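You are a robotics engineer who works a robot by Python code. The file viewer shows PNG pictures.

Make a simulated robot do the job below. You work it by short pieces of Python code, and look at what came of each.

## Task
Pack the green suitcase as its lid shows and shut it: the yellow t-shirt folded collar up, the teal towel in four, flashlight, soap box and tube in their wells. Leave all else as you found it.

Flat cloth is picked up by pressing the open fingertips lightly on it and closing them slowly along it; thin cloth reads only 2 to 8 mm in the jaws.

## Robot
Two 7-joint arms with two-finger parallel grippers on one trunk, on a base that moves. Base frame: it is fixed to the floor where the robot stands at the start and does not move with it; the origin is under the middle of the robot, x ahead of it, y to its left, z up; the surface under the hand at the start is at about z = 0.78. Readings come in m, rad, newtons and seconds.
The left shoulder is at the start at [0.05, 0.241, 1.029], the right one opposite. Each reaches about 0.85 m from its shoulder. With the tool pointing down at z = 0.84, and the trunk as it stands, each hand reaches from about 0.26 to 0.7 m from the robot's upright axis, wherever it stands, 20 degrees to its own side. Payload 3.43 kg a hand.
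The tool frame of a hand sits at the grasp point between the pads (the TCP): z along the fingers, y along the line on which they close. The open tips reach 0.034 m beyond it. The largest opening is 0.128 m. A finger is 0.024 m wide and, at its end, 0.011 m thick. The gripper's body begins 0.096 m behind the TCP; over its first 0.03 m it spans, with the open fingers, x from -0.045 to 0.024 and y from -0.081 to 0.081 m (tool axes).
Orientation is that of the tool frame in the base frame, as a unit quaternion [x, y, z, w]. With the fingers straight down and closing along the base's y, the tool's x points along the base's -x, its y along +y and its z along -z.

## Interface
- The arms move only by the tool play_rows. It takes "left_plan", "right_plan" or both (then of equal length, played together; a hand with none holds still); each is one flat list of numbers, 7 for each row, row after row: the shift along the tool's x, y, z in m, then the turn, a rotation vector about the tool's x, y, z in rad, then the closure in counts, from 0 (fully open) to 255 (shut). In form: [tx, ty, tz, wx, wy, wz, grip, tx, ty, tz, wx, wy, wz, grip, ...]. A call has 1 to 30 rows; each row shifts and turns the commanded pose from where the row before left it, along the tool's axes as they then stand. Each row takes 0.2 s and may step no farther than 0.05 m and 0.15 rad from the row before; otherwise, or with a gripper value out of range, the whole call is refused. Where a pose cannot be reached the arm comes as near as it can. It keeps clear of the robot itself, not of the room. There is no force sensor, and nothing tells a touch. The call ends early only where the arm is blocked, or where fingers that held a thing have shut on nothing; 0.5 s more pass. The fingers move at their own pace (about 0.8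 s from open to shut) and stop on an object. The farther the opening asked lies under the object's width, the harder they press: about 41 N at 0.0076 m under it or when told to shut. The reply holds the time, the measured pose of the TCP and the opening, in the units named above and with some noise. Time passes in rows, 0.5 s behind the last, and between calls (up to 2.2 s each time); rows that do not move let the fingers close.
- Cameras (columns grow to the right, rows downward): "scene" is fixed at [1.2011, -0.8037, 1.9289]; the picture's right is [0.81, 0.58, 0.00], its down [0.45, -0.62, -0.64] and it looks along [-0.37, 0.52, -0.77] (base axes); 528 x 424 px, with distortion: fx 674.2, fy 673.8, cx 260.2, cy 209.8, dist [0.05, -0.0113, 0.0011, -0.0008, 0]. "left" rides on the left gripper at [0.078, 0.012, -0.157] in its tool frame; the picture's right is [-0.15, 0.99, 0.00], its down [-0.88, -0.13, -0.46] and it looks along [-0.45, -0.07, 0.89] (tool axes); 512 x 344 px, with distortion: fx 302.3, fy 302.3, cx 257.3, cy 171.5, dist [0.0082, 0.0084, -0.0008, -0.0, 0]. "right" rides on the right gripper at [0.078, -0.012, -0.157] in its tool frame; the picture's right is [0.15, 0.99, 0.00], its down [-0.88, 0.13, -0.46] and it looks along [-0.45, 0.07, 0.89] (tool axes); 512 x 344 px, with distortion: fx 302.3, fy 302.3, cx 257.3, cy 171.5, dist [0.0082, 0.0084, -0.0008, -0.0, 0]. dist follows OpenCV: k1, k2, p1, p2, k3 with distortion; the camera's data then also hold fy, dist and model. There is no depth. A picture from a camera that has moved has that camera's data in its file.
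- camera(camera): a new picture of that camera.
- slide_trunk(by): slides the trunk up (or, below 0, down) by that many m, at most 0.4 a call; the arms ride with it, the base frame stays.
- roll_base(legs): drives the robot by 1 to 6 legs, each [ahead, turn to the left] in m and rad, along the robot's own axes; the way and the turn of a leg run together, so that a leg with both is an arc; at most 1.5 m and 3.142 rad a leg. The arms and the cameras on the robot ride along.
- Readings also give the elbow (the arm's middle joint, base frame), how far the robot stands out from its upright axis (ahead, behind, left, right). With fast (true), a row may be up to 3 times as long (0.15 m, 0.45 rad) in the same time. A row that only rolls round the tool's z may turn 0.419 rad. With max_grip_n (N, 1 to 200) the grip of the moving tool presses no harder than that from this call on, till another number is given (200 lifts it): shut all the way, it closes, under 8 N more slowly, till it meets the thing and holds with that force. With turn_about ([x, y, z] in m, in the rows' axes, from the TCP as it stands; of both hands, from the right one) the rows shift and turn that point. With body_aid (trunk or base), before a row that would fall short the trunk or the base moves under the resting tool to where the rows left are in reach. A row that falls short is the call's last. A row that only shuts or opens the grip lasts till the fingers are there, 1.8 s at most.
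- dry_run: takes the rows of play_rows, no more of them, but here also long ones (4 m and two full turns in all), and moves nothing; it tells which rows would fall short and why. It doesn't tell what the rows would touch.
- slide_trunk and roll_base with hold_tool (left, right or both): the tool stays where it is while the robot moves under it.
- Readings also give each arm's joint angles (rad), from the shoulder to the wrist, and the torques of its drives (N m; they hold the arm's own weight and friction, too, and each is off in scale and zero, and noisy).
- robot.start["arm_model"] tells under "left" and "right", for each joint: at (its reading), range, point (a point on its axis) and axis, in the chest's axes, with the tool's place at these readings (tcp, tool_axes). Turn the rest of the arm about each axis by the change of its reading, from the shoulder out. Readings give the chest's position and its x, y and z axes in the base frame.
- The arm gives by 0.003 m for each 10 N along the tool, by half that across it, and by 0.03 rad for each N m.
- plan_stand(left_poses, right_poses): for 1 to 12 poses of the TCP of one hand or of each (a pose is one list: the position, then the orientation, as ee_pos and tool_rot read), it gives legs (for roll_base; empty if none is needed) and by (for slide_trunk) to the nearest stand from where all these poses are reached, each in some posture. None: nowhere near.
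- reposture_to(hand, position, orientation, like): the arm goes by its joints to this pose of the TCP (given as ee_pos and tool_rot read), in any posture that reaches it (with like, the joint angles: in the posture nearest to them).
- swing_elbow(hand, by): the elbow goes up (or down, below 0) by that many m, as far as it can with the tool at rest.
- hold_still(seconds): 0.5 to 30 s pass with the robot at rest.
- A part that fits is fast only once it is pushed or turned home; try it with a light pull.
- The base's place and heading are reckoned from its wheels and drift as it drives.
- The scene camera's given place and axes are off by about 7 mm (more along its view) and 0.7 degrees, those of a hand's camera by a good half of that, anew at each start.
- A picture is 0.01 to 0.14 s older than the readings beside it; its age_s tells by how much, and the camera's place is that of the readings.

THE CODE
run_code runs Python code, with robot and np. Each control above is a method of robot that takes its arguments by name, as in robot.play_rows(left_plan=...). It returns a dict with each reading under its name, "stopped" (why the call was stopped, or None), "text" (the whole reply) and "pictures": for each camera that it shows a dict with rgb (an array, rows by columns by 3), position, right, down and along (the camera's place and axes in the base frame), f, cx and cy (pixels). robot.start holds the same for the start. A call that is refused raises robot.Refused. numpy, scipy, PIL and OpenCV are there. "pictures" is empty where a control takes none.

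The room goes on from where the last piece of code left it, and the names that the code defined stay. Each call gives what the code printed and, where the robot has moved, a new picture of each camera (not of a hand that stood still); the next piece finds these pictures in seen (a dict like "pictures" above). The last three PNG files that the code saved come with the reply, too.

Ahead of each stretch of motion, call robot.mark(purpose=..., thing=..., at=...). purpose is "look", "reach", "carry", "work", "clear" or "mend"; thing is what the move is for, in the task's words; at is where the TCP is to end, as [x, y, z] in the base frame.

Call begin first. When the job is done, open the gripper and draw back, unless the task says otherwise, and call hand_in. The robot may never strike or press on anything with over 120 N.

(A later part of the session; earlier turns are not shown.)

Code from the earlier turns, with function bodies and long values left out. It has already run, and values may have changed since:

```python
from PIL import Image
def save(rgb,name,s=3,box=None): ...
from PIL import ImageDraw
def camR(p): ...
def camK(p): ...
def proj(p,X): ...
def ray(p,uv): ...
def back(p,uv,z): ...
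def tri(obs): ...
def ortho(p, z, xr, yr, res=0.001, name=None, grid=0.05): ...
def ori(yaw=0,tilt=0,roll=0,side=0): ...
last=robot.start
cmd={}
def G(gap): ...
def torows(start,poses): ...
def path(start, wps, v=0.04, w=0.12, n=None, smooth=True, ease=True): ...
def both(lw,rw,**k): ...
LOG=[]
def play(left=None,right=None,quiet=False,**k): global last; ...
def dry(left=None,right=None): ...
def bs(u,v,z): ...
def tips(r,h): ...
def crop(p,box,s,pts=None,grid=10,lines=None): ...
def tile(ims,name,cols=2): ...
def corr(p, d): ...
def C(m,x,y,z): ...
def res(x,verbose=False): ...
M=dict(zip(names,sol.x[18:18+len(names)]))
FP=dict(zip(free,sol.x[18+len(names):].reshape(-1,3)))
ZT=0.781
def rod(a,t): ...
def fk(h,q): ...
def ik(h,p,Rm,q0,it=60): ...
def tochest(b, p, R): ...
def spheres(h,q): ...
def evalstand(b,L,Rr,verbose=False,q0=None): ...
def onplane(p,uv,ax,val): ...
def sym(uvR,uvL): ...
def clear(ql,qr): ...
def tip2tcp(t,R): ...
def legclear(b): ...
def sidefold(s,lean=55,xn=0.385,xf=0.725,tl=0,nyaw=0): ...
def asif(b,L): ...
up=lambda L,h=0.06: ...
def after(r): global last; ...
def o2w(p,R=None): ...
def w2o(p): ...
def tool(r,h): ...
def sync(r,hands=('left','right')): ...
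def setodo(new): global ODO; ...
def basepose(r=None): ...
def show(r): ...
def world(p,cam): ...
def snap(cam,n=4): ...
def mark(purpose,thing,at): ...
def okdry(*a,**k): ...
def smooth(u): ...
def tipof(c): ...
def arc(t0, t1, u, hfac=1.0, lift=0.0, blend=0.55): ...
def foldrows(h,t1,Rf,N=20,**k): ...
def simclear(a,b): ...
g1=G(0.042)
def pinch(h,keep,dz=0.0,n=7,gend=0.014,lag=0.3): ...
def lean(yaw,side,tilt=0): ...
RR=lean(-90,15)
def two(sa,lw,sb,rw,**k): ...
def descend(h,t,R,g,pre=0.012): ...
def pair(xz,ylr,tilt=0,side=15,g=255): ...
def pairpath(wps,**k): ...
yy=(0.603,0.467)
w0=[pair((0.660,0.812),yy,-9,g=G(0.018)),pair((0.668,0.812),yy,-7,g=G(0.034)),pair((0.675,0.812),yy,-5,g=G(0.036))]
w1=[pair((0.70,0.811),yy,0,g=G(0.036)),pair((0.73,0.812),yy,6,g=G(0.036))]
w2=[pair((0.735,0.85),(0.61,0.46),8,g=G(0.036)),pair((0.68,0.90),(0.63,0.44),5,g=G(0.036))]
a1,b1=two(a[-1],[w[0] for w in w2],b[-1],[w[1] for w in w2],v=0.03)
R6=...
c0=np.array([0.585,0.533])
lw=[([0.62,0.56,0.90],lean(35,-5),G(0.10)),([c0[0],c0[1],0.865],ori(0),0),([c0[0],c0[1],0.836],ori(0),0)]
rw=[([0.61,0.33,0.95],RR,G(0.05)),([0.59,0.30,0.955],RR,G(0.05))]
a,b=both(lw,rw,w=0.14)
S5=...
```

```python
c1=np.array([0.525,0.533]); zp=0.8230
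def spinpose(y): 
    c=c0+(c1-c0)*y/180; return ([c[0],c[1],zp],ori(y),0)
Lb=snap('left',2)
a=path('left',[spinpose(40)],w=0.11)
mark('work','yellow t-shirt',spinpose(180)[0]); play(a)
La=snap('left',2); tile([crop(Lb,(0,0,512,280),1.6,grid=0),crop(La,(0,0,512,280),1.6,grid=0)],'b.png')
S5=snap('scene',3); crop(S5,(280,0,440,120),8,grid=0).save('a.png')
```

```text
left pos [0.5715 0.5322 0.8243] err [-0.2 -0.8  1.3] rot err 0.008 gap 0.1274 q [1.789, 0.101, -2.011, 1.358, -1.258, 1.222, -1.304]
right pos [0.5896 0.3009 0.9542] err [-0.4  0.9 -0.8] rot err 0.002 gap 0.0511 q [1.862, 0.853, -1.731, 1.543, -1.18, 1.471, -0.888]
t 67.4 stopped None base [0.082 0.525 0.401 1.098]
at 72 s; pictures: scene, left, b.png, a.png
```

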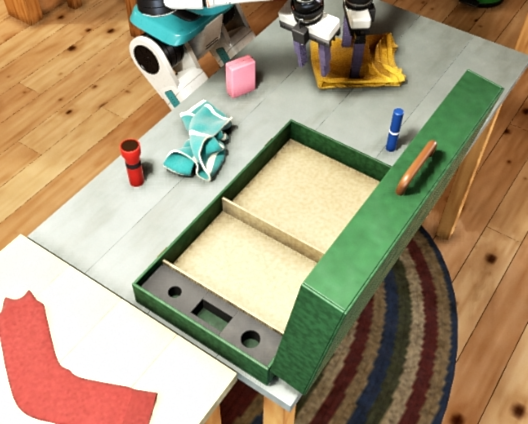

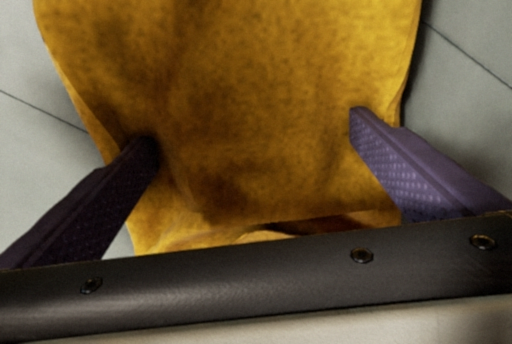

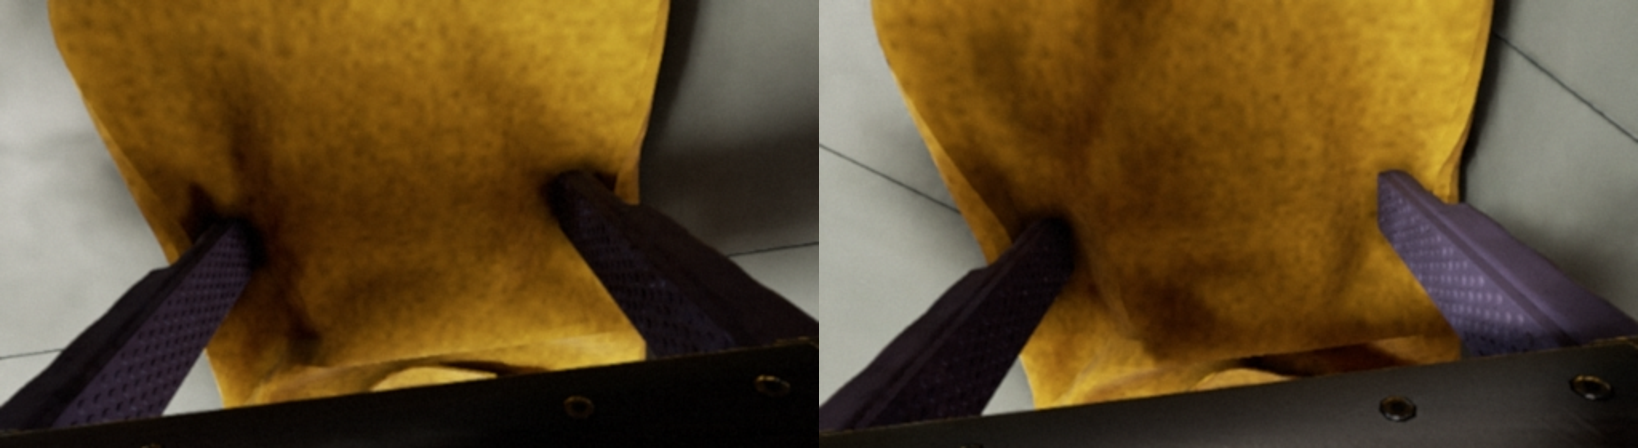

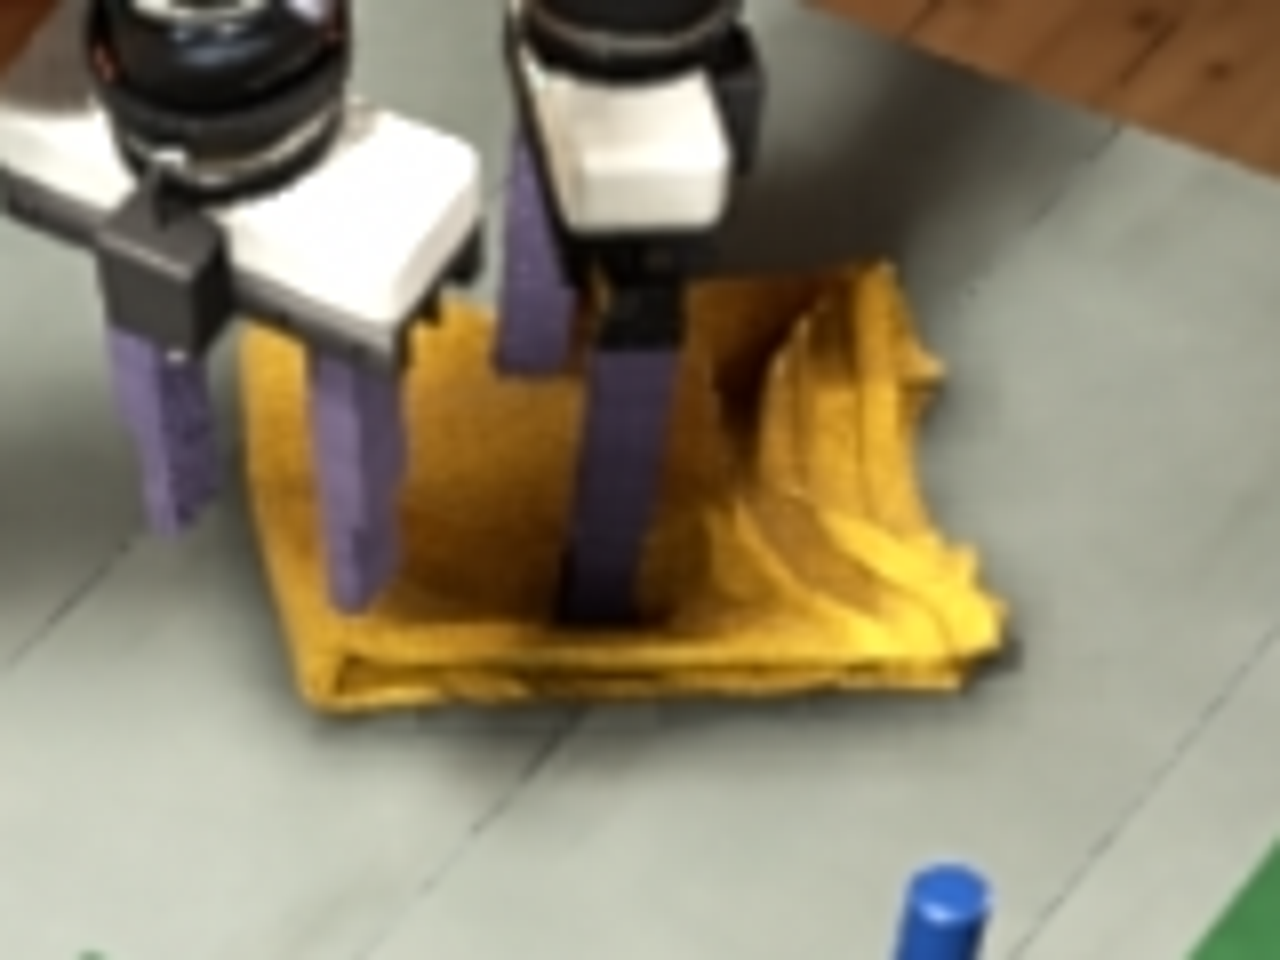

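```python
a=path('left',[spinpose(110),spinpose(180.5)],w=0.13)
simclear(a,None)
if okdry(a):
    play(a)
    La=snap('left',2); ortho(La,ZT+0.015,(0.35,0.7),(0.35,0.7),0.0005,'b.png')
    S5=snap('scene',2); crop(S5,(250,0,410,120),8,grid=0).save('a.png')
```

```text
model: ik err 0.000, arms 0.106, chest 0.161, min elbow 1.00
every row is in reach
left pos [0.5248 0.5322 0.8239] err [-0.  -0.8  0.9] rot err 0.007 gap 0.1274 q [2.025, 0.016, -2.274, 1.566, -1.005, 0.965, 1.197]
right pos [0.5897 0.3009 0.954 ] err [-0.3  0.9 -1. ] rot err 0.002 gap 0.0511 q [1.862, 0.855, -1.731, 1.543, -1.18, 1.47, -0.888]
t 80.4 stopped None base [0.082 0.525 0.401 1.099]
at 84 s; pictures: scene, left, b.png, a.png
```

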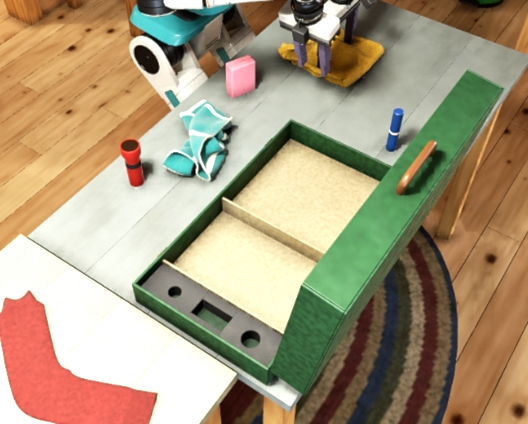

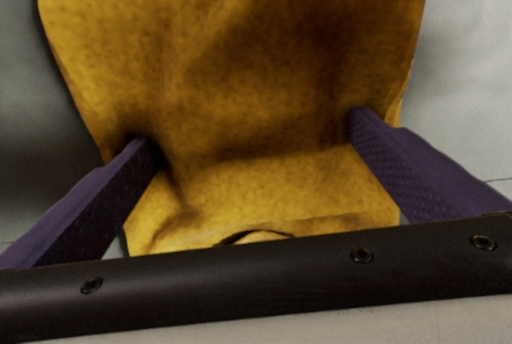

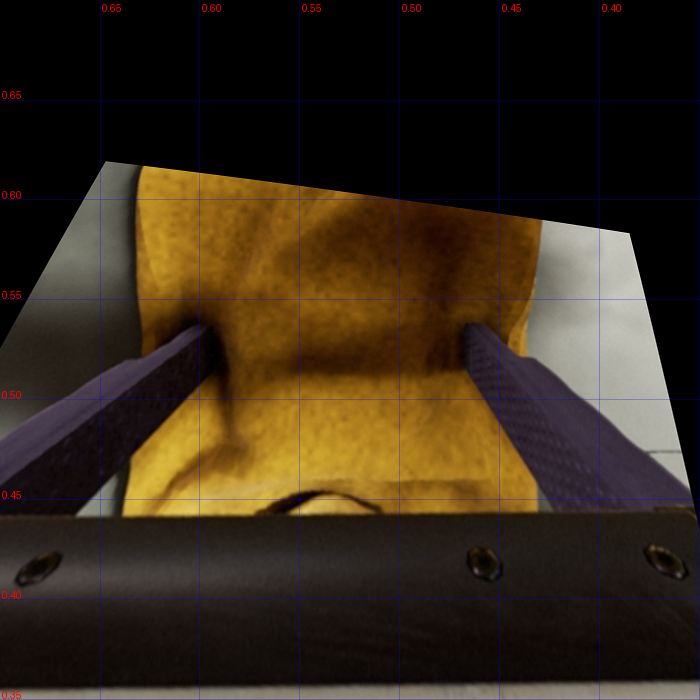

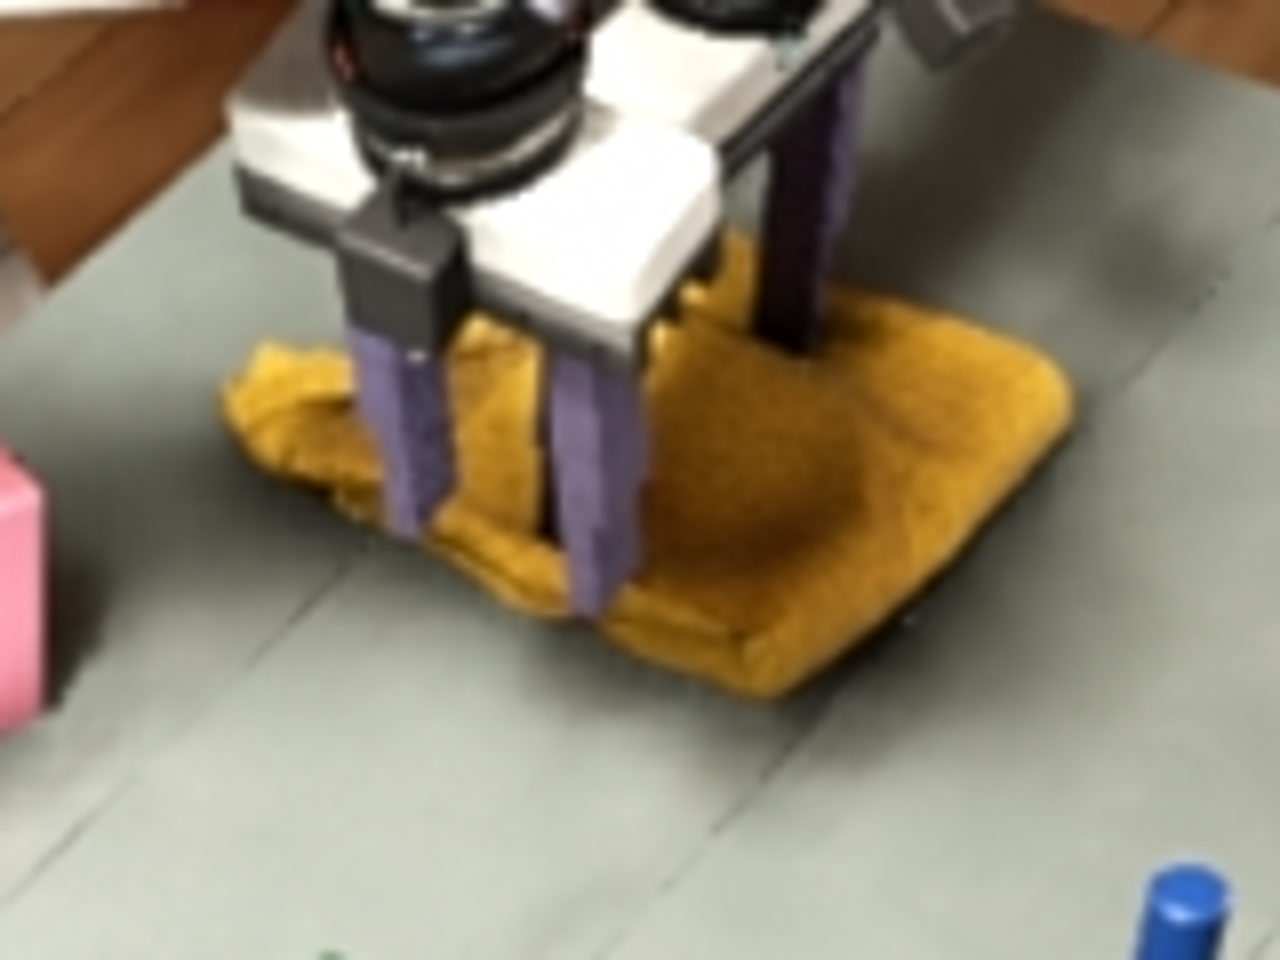

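```python
yy=(0.602,0.466)
wl,wr=pair((0.625,0.855),yy,-8,g=g1)
lw=[([0.527,0.535,0.86],ori(180),0),([0.57,0.60,0.895],lean(135,-8,-3),G(0.08)),wl]
rw=[([0.595,0.305,0.953],RR,g1),([0.61,0.37,0.93],lean(-90,15,-4),g1),wr]
a,b=both(lw,rw,w=0.14)
simclear(a,b)
if okdry(a,b):
    mark('reach','yellow t-shirt',wl[0]-[0,0,0.06]); play(a,b)
    L6=snap('left',2);R6=snap('right',2)
    ortho(R6,ZT+0.012,(0.36,0.72),(0.35,0.7),0.0005,'t1.jpg');ortho(L6,ZT+0.012,(0.36,0.72),(0.35,0.7),0.0005,'t2.jpg'); tile([Image.open('t2.jpg'),Image.open('t1.jpg')],'b.png')
    S5=snap('scene',2); crop(S5,(250,0,410,120),8,grid=0).save('a.png')
```

```text
model: ik err 0.000, arms 0.028, chest 0.159, min elbow 1.00
every row is in reach
left pos [0.629  0.6096 0.8879] err [-0.5 -1.2  0.4] rot err 0.005 gap 0.0414 q [1.756, 0.337, -1.874, 1.108, -1.009, 1.375, -0.885]
right pos [0.6295 0.4586 0.8863] err [-0.   1.4 -1.2] rot err 0.003 gap 0.0421 q [1.688, 0.333, -1.744, 1.114, -1.127, 1.419, -0.812]
t 91.2 stopped None base [0.082 0.525 0.401 1.099]
at 91 s; pictures: scene, right, left, b.png, a.png
```

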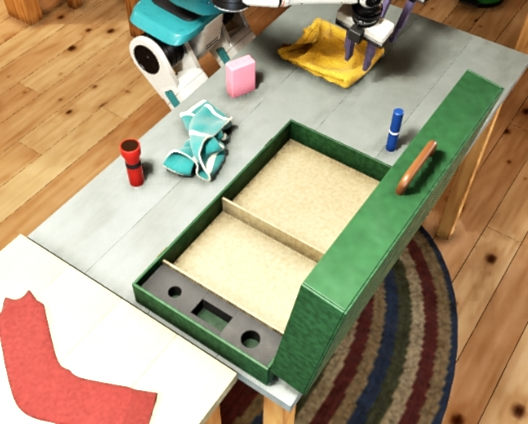

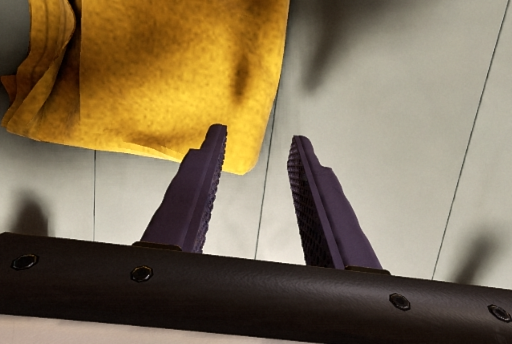

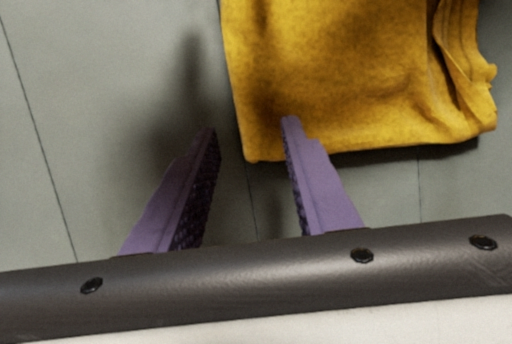

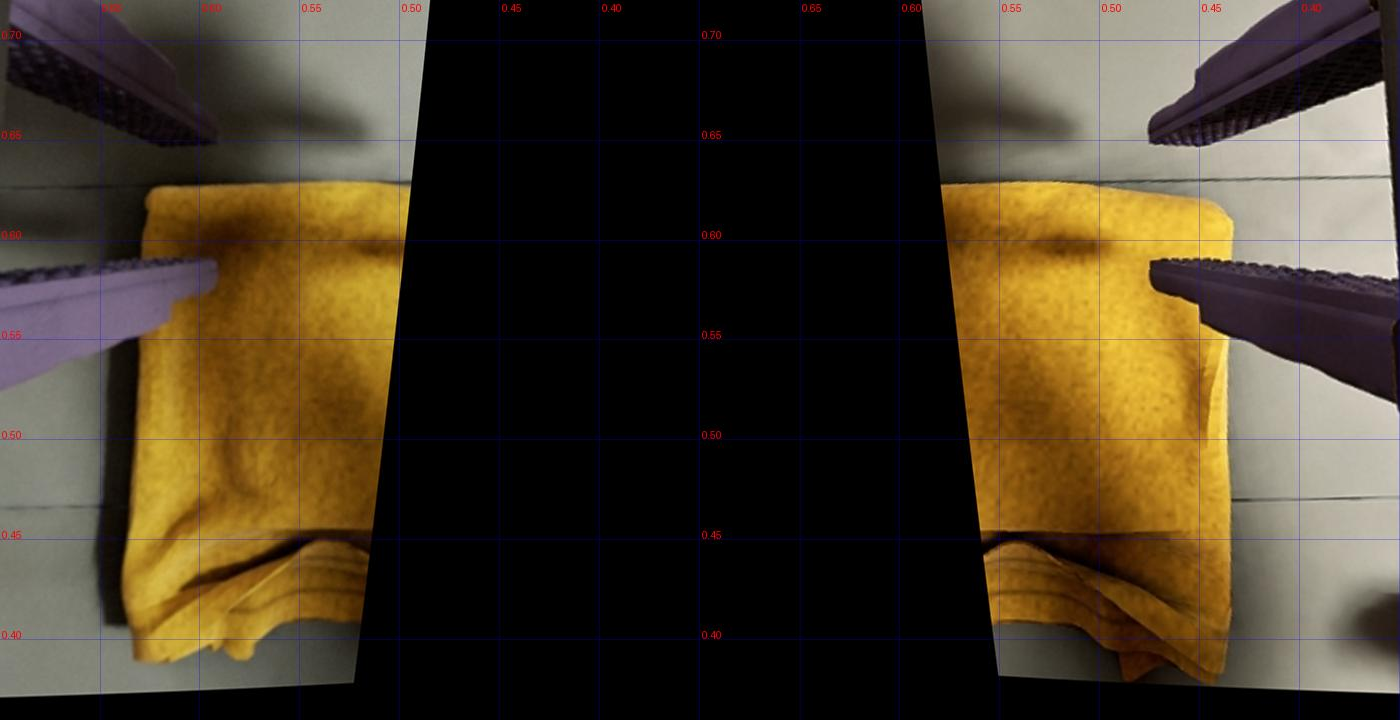

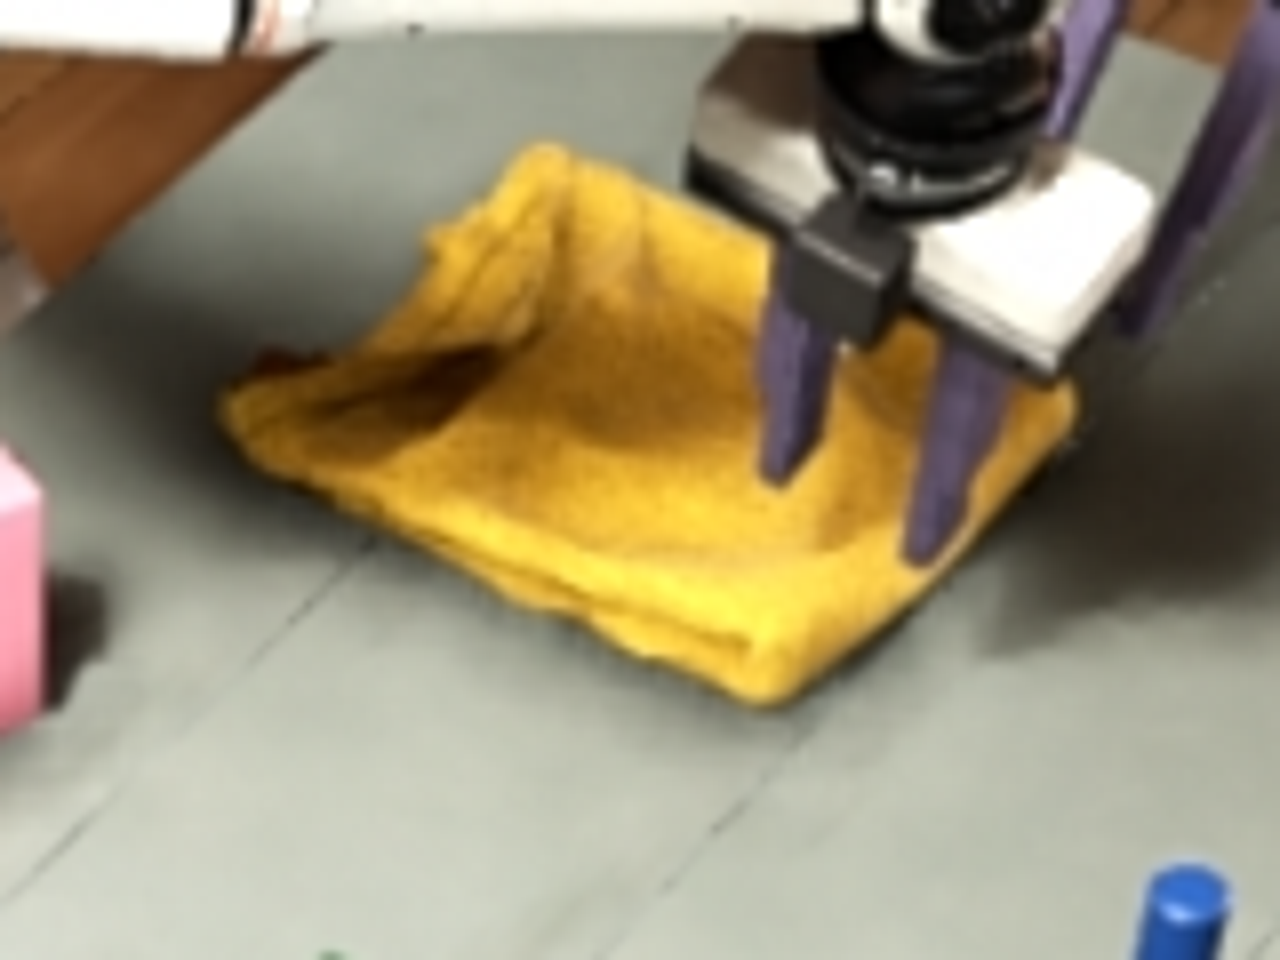

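```python
def edgepose(inner,Rm,gap,dirw):
    # inner: place of the inner fingertip's inner edge (mid-width); dirw: rough world direction from inner to outer finger
    y=Rm.apply([0,1,0]); y=y*np.sign(y@np.array(dirw,float))
    return tip2tcp(np.array(inner)+y*gap/2,Rm)
inl=np.array([0.598,0.600,0.7918]); inr=np.array([0.592,0.468,0.7918])
def ep(dz,tilt,gap,g=None):
    Rl=lean(90,-15,tilt);Rr=lean(-90,15,tilt); g=G(gap) if g is None else g
    return (edgepose(inl+[0,0,dz],Rl,gap,[1,0,0]),Rl,g),(edgepose(inr+[0,0,dz],Rr,gap,[1,0,0]),Rr,g)
a,b=pairpath([ep(0.015,-8,0.042)],v=0.03)
for dz in (0.005,0): w=ep(dz,-8,0.042); a.append(w[0]); b.append(w[1])
r=play(a,b)
ez=[tool(r,h)[0][2]-cmd[h][0][2] for h in ('left','right')]
if all(0.0004<e<0.005 for e in ez):
    mark('work','yellow t-shirt',inl+[0,0,0.033])
    W=[ep(0,t,gp) for t,gp in zip(np.linspace(-8,-2,7)[1:],np.linspace(0.042,0.02,7)[1:])]+[ep(0,-2,0.014,255)]*2
    r=play([w[0] for w in W],[w[1] for w in W])
L4=snap('left',2);R4=snap('right',2);S4=snap('scene',2)
tile([crop(L4,(130,20,400,260),3,grid=0),crop(R4,(130,20,400,260),3,grid=0)],'a.png')
crop(S4,(250,0,410,120),8,grid=0).save('b.png')
```

```text
left pos [0.6231 0.6076 0.8222] err [-0.2 -1.2  0.8] rot err 0.005 gap 0.0414 q [1.662, 0.333, -1.929, 1.131, -1.044, 1.25, -0.894]
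right pos [0.6169 0.46   0.821 ] err [-0.4  0.8 -0.4] rot err 0.003 gap 0.0421 q [1.587, 0.354, -1.782, 1.176, -1.19, 1.297, -0.798]
t 92.5 stopped None base [0.082 0.525 0.401 1.1  ]
at 93 s; pictures: scene, right, left, a.png, b.png
```

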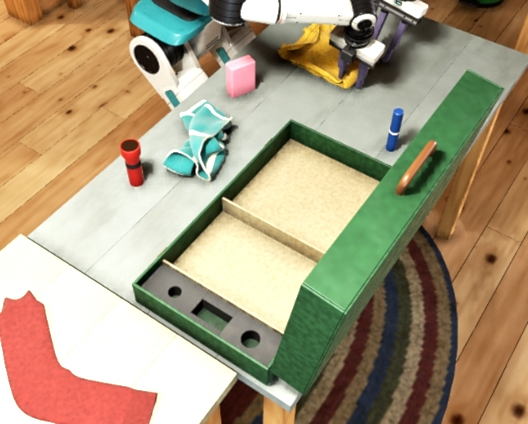

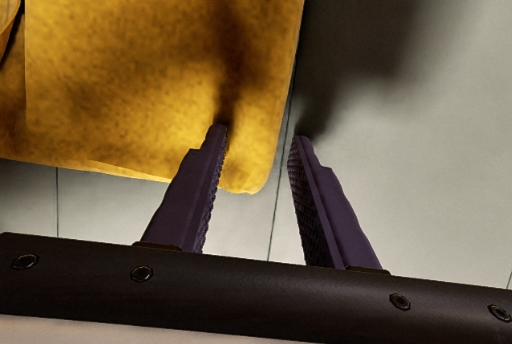

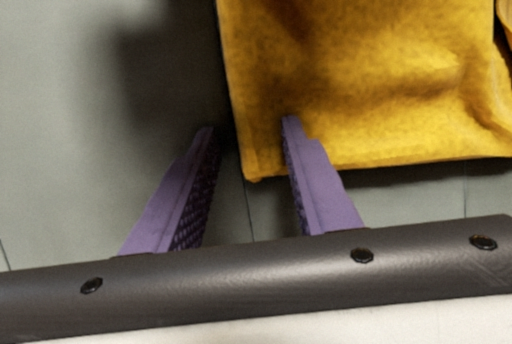

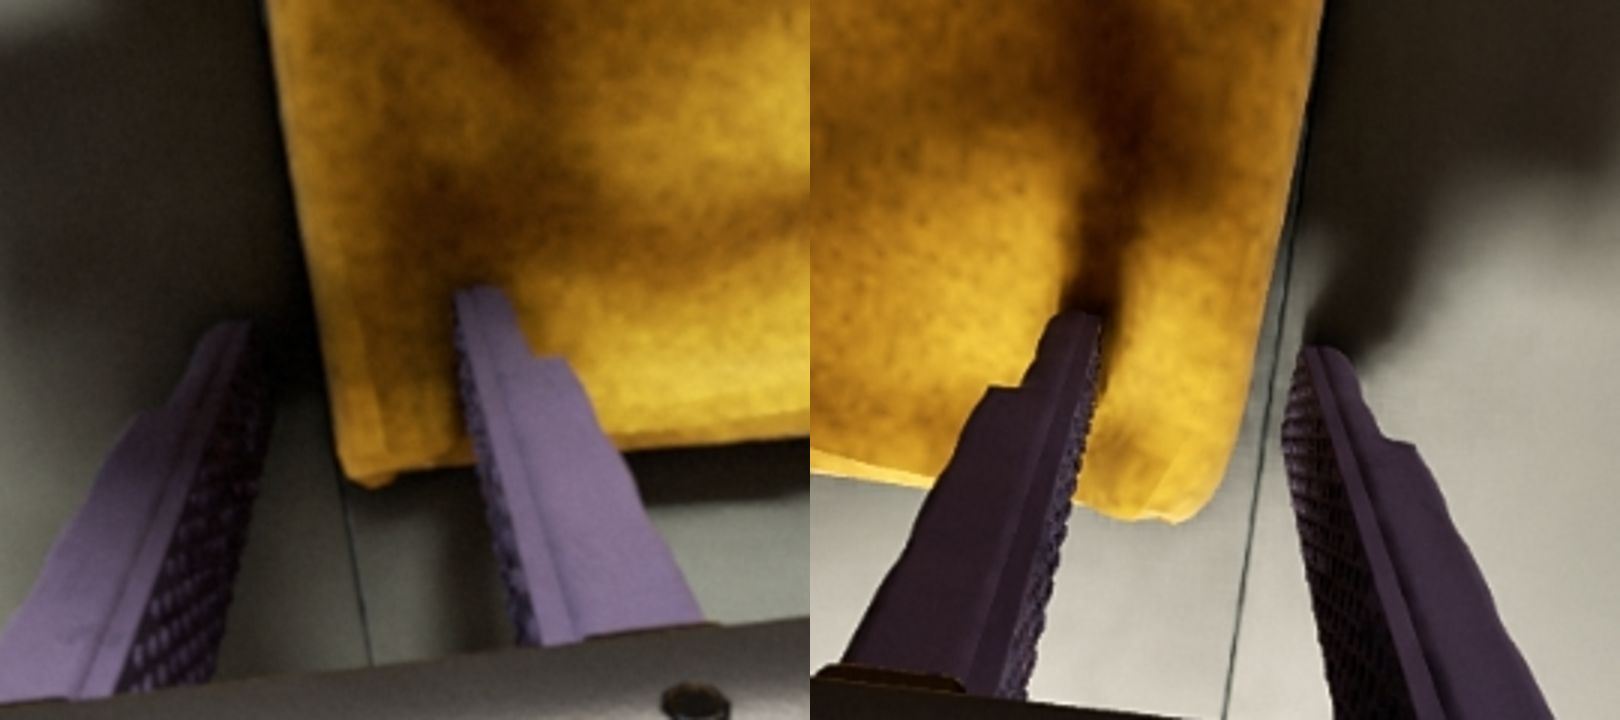

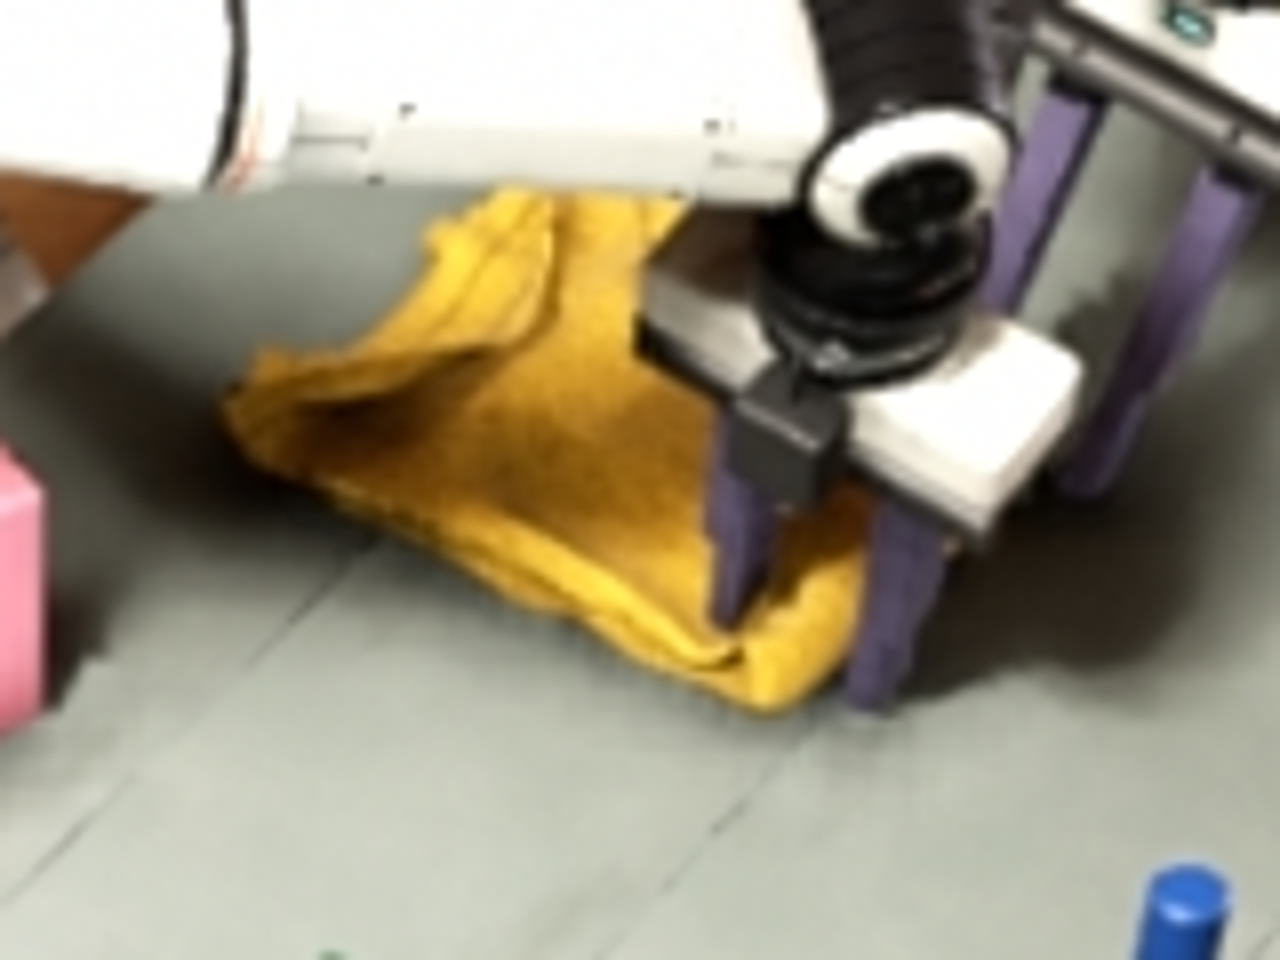

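```python
mark('work','yellow t-shirt',inl+[0,0,0.033])
W=[ep(-0.001,t,gp) for t,gp in zip(np.linspace(-8,-2,7)[1:],np.linspace(0.042,0.02,7)[1:])]+[ep(-0.001,-2,0.014,255)]*2
r=play([w[0] for w in W],[w[1] for w in W])
L4=snap('left',2);R4=snap('right',2);S4=snap('scene',2)
tile([crop(L4,(130,0,400,240),3,grid=0),crop(R4,(130,0,400,240),3,grid=0)],'a.png')
crop(S4,(250,0,410,120),8,grid=0).save('b.png')
```

```text
left pos [0.607  0.6076 0.8251] err [ 0.9 -1.2  1.7] rot err 0.005 gap 0.0068 q [1.723, 0.428, -1.965, 1.381, -1.152, 1.1, -0.759]
right pos [0.6003 0.46   0.8251] err [0.2 0.8 1.7] rot err 0.010 gap 0.0068 q [1.628, 0.454, -1.81, 1.422, -1.299, 1.169, -0.656]
t 94.5 stopped None base [0.082 0.525 0.401 1.1  ]
at 95 s; pictures: scene, right, left, a.png, b.png
```

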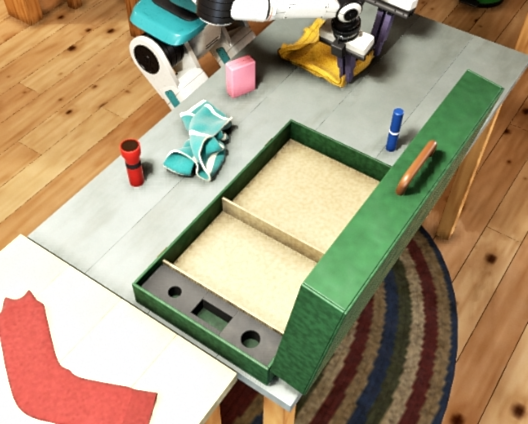

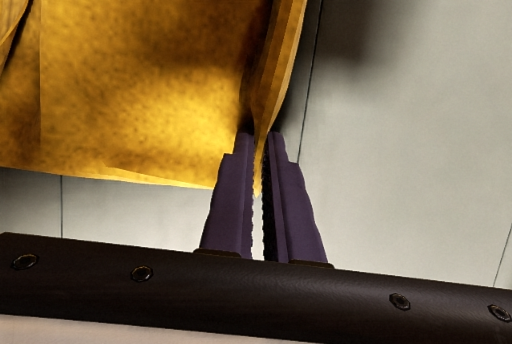

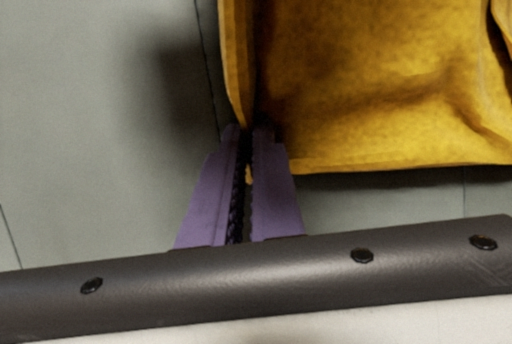

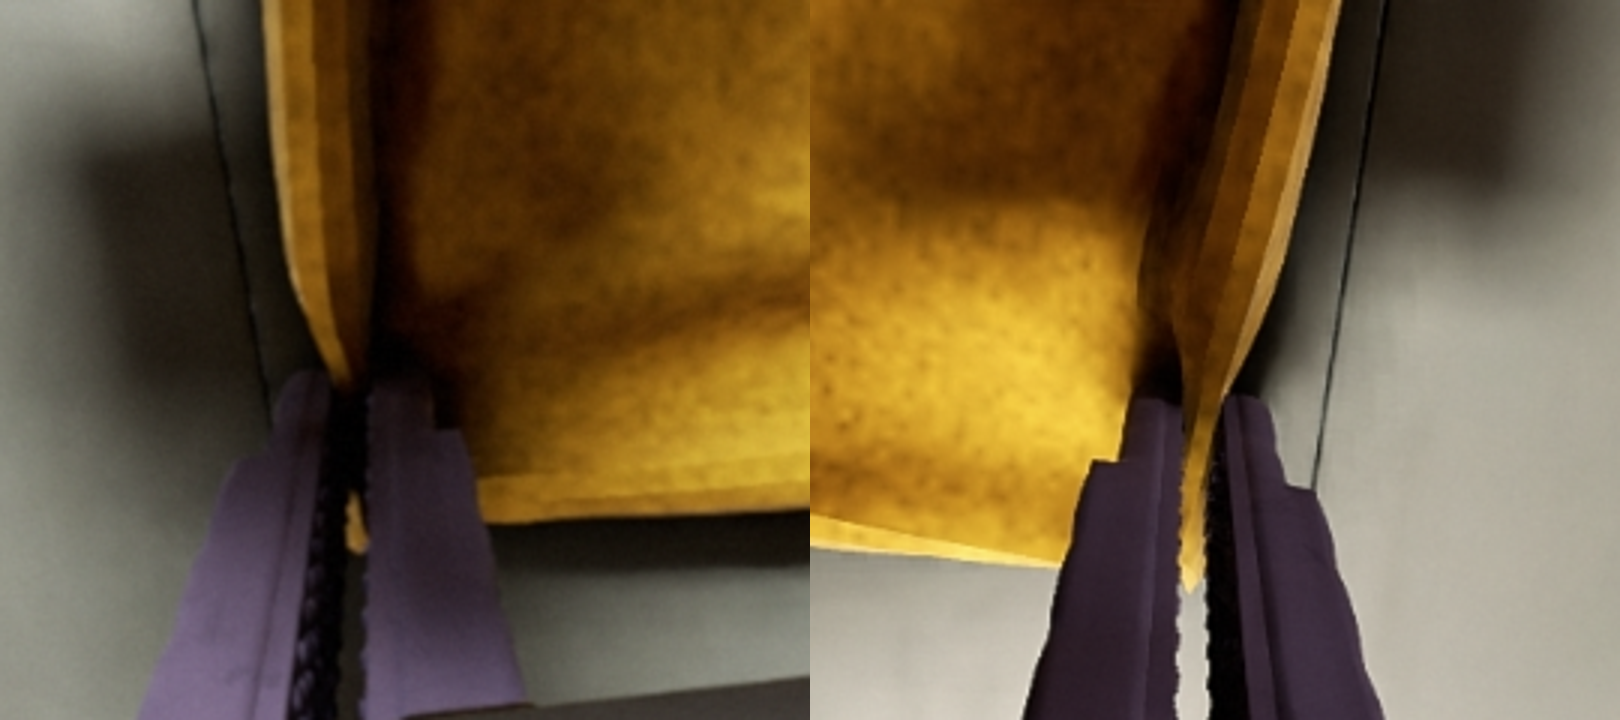

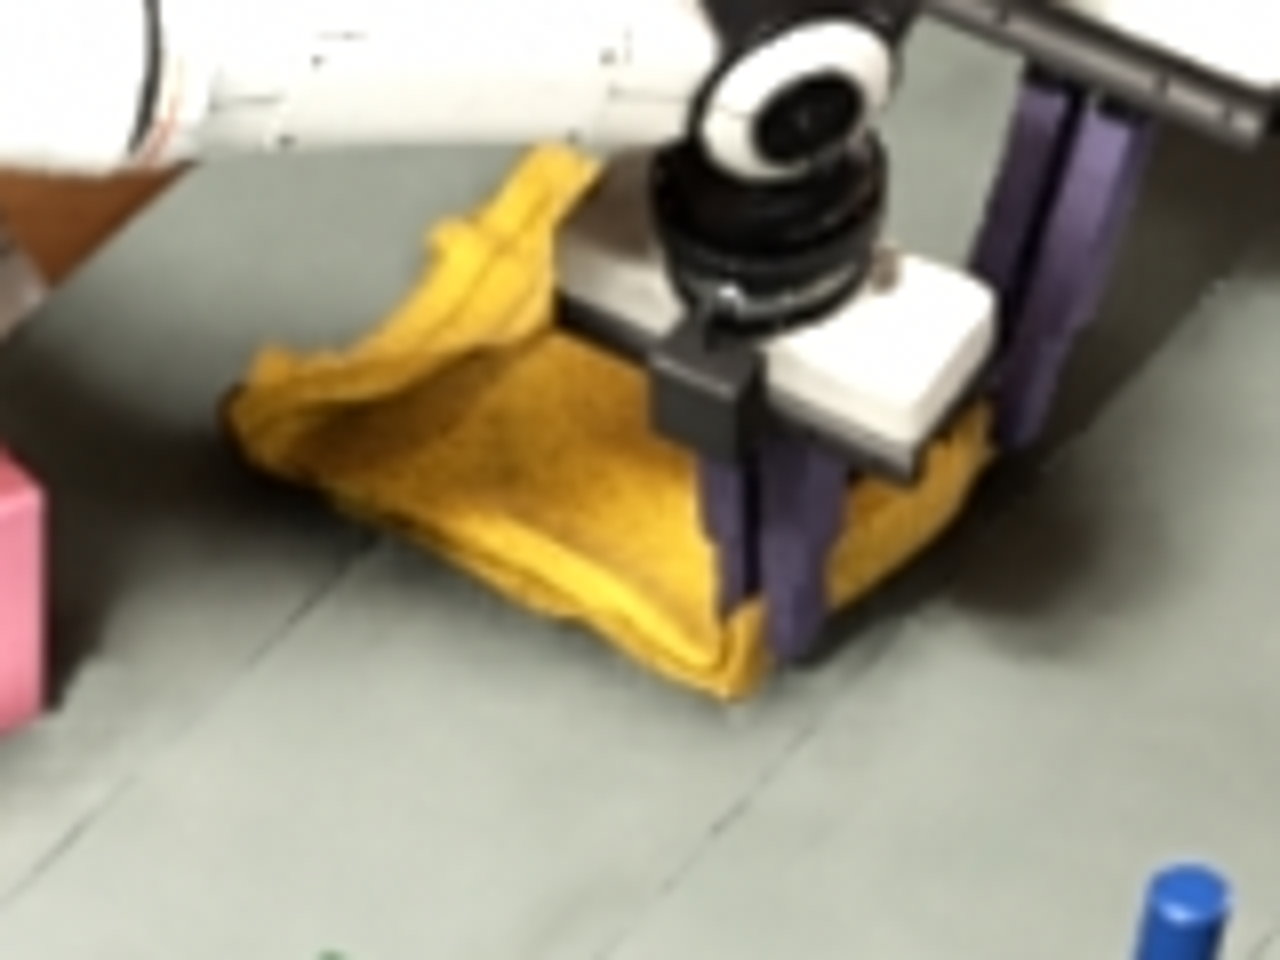

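```python
yy=(0.600,0.467)
a,b=pairpath([pair((0.585,0.86),yy,-2),pair((0.54,0.96),yy,0),pair((0.52,1.06),yy,5),pair((0.53,1.16),yy,12)],v=0.03)
simclear(a,b)
if okdry(a,b):
    mark('carry','yellow t-shirt',[0.65,0.135,0.84]); play(a,b)
    S4=snap('scene',2); crop(S4,(250,0,410,120),6,grid=0).save('b.png')
```

```text
model: ik err 0.000, arms 0.025, chest 0.182, min elbow 1.00
every row is in reach
left pos [0.5228 0.608  1.1922] err [-0.3 -0.8  0.1] rot err 0.004 gap 0.0065 q [2.389, 0.511, -1.682, 1.48, -0.913, 1.581, -0.564]
right pos [0.5223 0.4595 1.1912] err [-0.8  1.3 -0.9] rot err 0.004 gap 0.0068 q [2.276, 0.485, -1.511, 1.475, -1.023, 1.662, -0.466]
t 97.9 stopped None base [0.082 0.525 0.401 1.099]
at 99 s; pictures: scene, right, left, b.png
```

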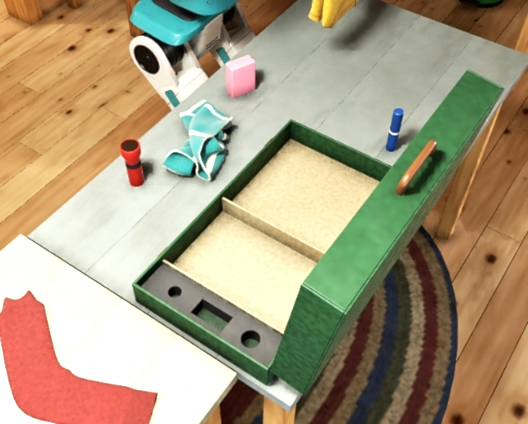

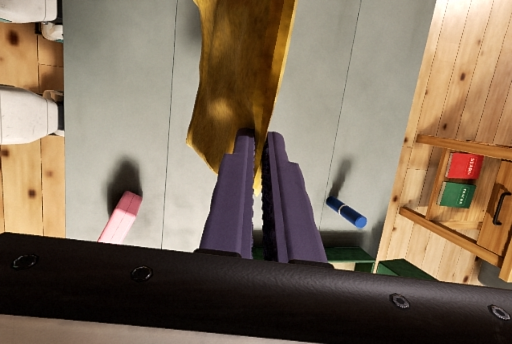

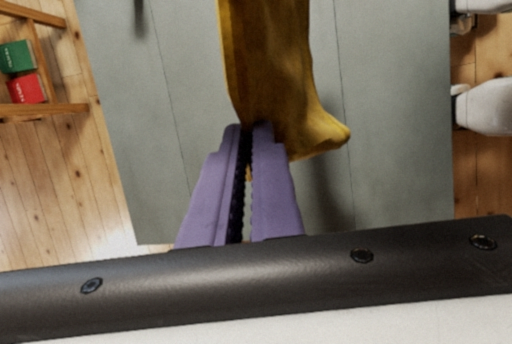

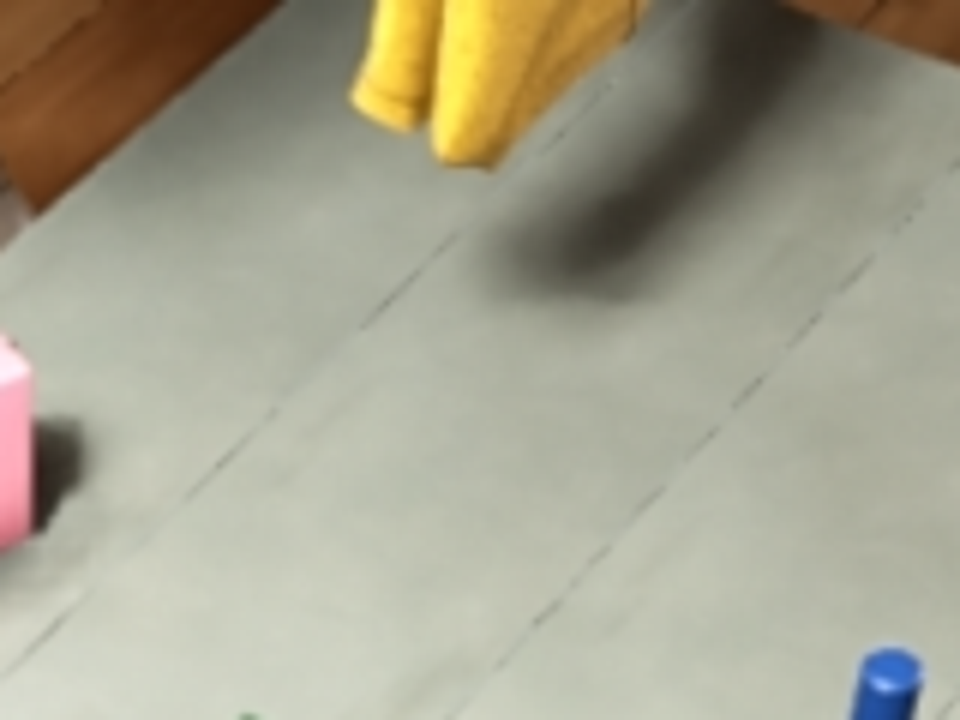

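```python
print(onplane(S4,[(331,27),(310,16)],1,0.44))
def drive(legs,**k):
    global last
    g={h:(cmd[h][2]) for h in cmd}
    r=robot.roll_base(legs=[[float(a),float(b)] for a,b in legs],**k); last=r; LOG.append(r); sync(r); show(r); 
    if r['stopped']: print(r['text'])
    return r
r=drive([[-0.10*np.pi/2,np.pi/2-0.007],[-0.457,0],[0.10*np.pi/2,-np.pi/2],[0.04,0]])
S7=snap('scene',3); L7=snap('left',2); R7=snap('right',2); st7=last
crop(S7,(150,0,400,200),6,np.r_[tips(st7,'left'),tips(st7,'right')],grid=0).save('a.png')
```

```text
[[0.5542 0.44   0.947 ]
 [0.4929 0.44   0.9535]]
left pos [0.5712 0.1373 1.1926] err [0. 0. 0.] rot err 0.000 gap 0.0061 q [2.386, 0.506, -1.677, 1.475, -0.915, 1.585, -0.564]
right pos [ 0.5666 -0.011   1.1911] err [0. 0. 0.] rot err 0.000 gap 0.0065 q [2.272, 0.49, -1.51, 1.48, -1.025, 1.658, -0.466]
t 109.9 stopped None base [ 0.129  0.069 -1.146  1.099]
at 112 s; pictures: scene, right, left, a.png
```

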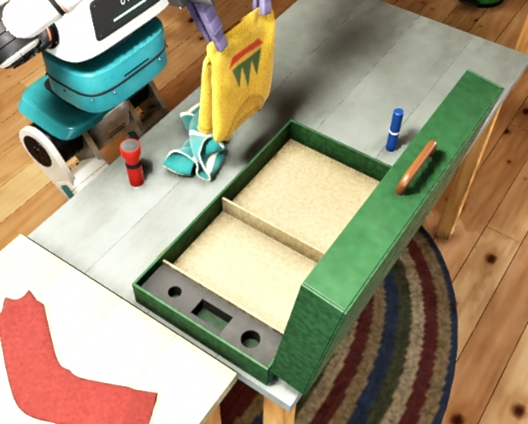

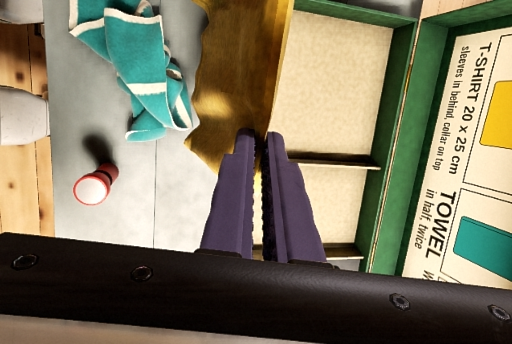

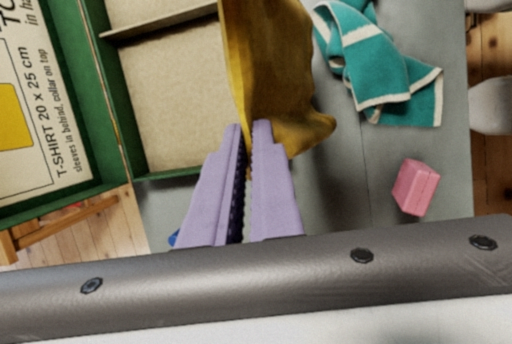

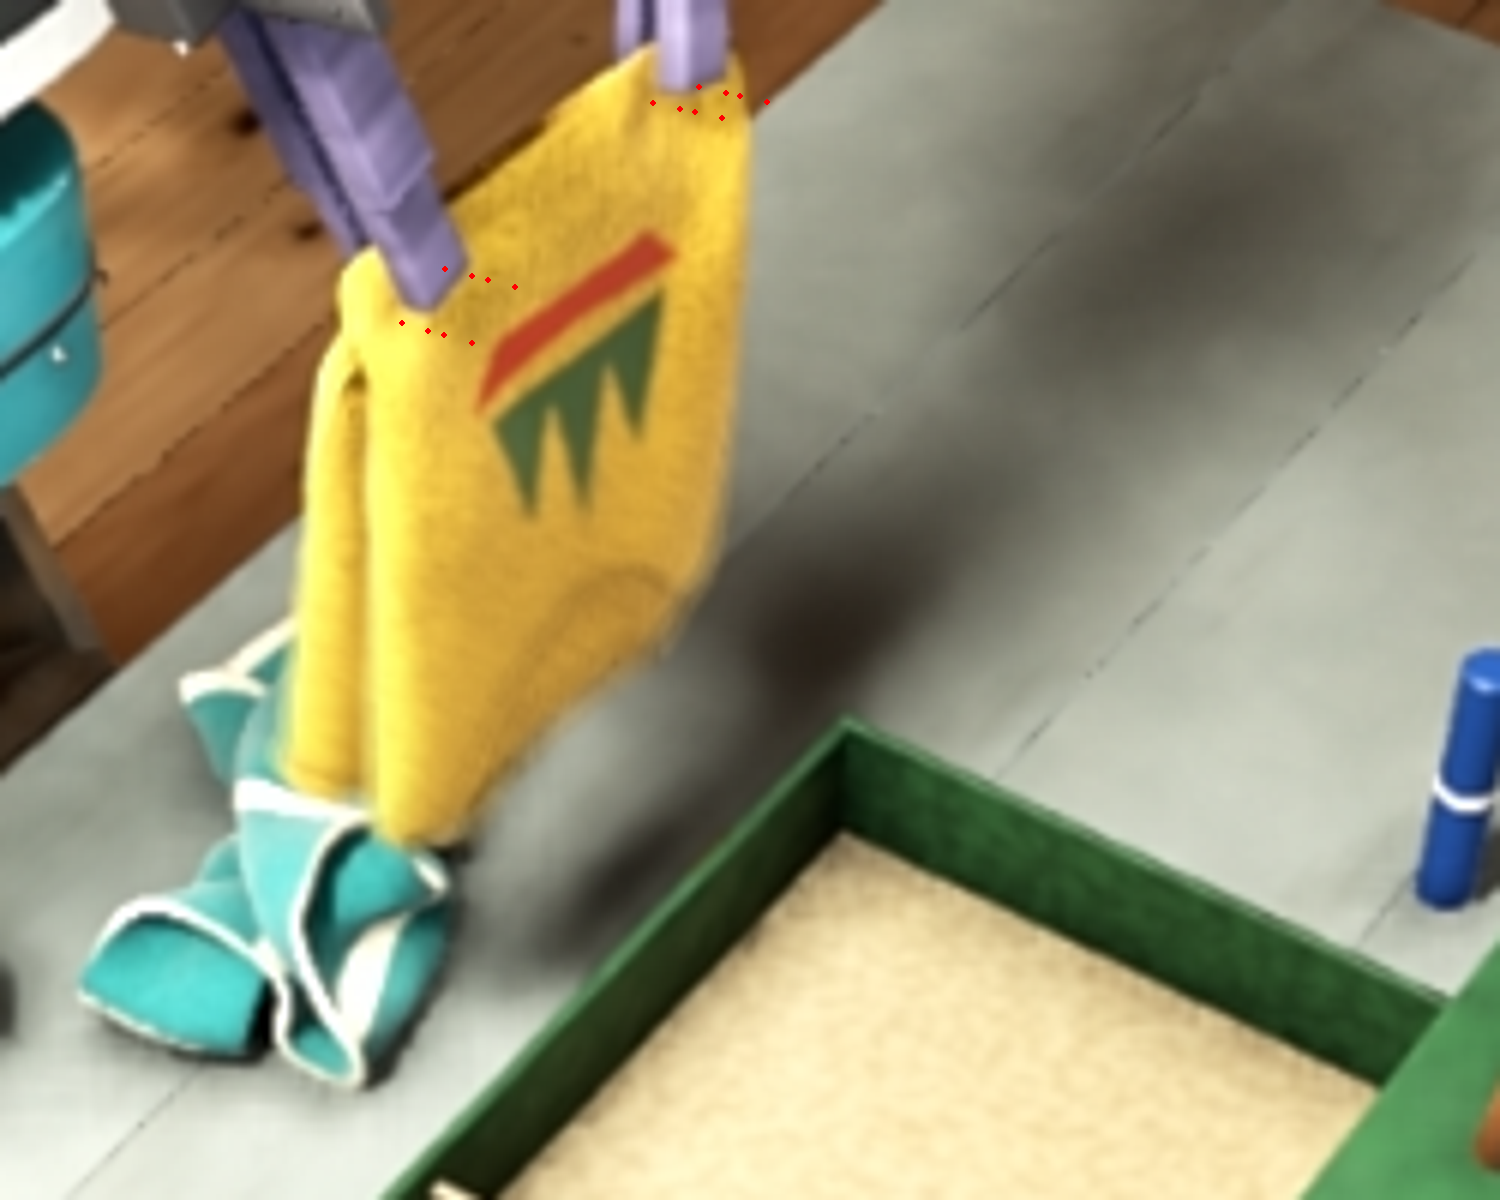

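```python
Lx,Ly,H,w_=M['Lx'],M['Ly'],M['H'],M['w']
FEAT={'BLtop':C(M,Lx,Ly,H),'BLfloor':C(M,Lx-w_,Ly-w_,M['zf']),'d1back':C(M,Lx-w_,M['d1'],M['zd']),'d2back':C(M,Lx-w_,M['d2'],M['zd']),'ftop':FP['ftop'],'towA':FP['towA'],
'FLtop':C(M,0,Ly,H),'FRtop':C(M,0,0,H),'BRtop':C(M,Lx,0,H),'d1front':C(M,w_,M['d1'],M['zd']),'d2front':C(M,w_,M['d2'],M['zd']),'FLfloor':C(M,w_,Ly-w_,M['zf']),'FLbot':C(M,0,Ly,0),'FRbot':C(M,0,0,0)}
def featcrops(views,name,half=20,s=8,cols=5):
    ims=[]
    for nm,p,keys in views:
        for k in keys:
            u,v=proj(p,FEAT[k])[0]; u=int(u);v=int(v)
            im=crop(p,(u-half,v-half,u+half,v+half),s,FEAT[k]); ImageDraw.Draw(im).text((100,im.height-14),nm+' '+k,fill=(255,255,255)); ims.append(im)
    tile(ims,name,cols)
featcrops([('R',R7,['BLtop','BLfloor','d1back','d2back','ftop']),('L',L7,['BLtop','BLfloor','d1back','towA'])],'a.png')
```

```text
at 112 s; pictures: a.png
```

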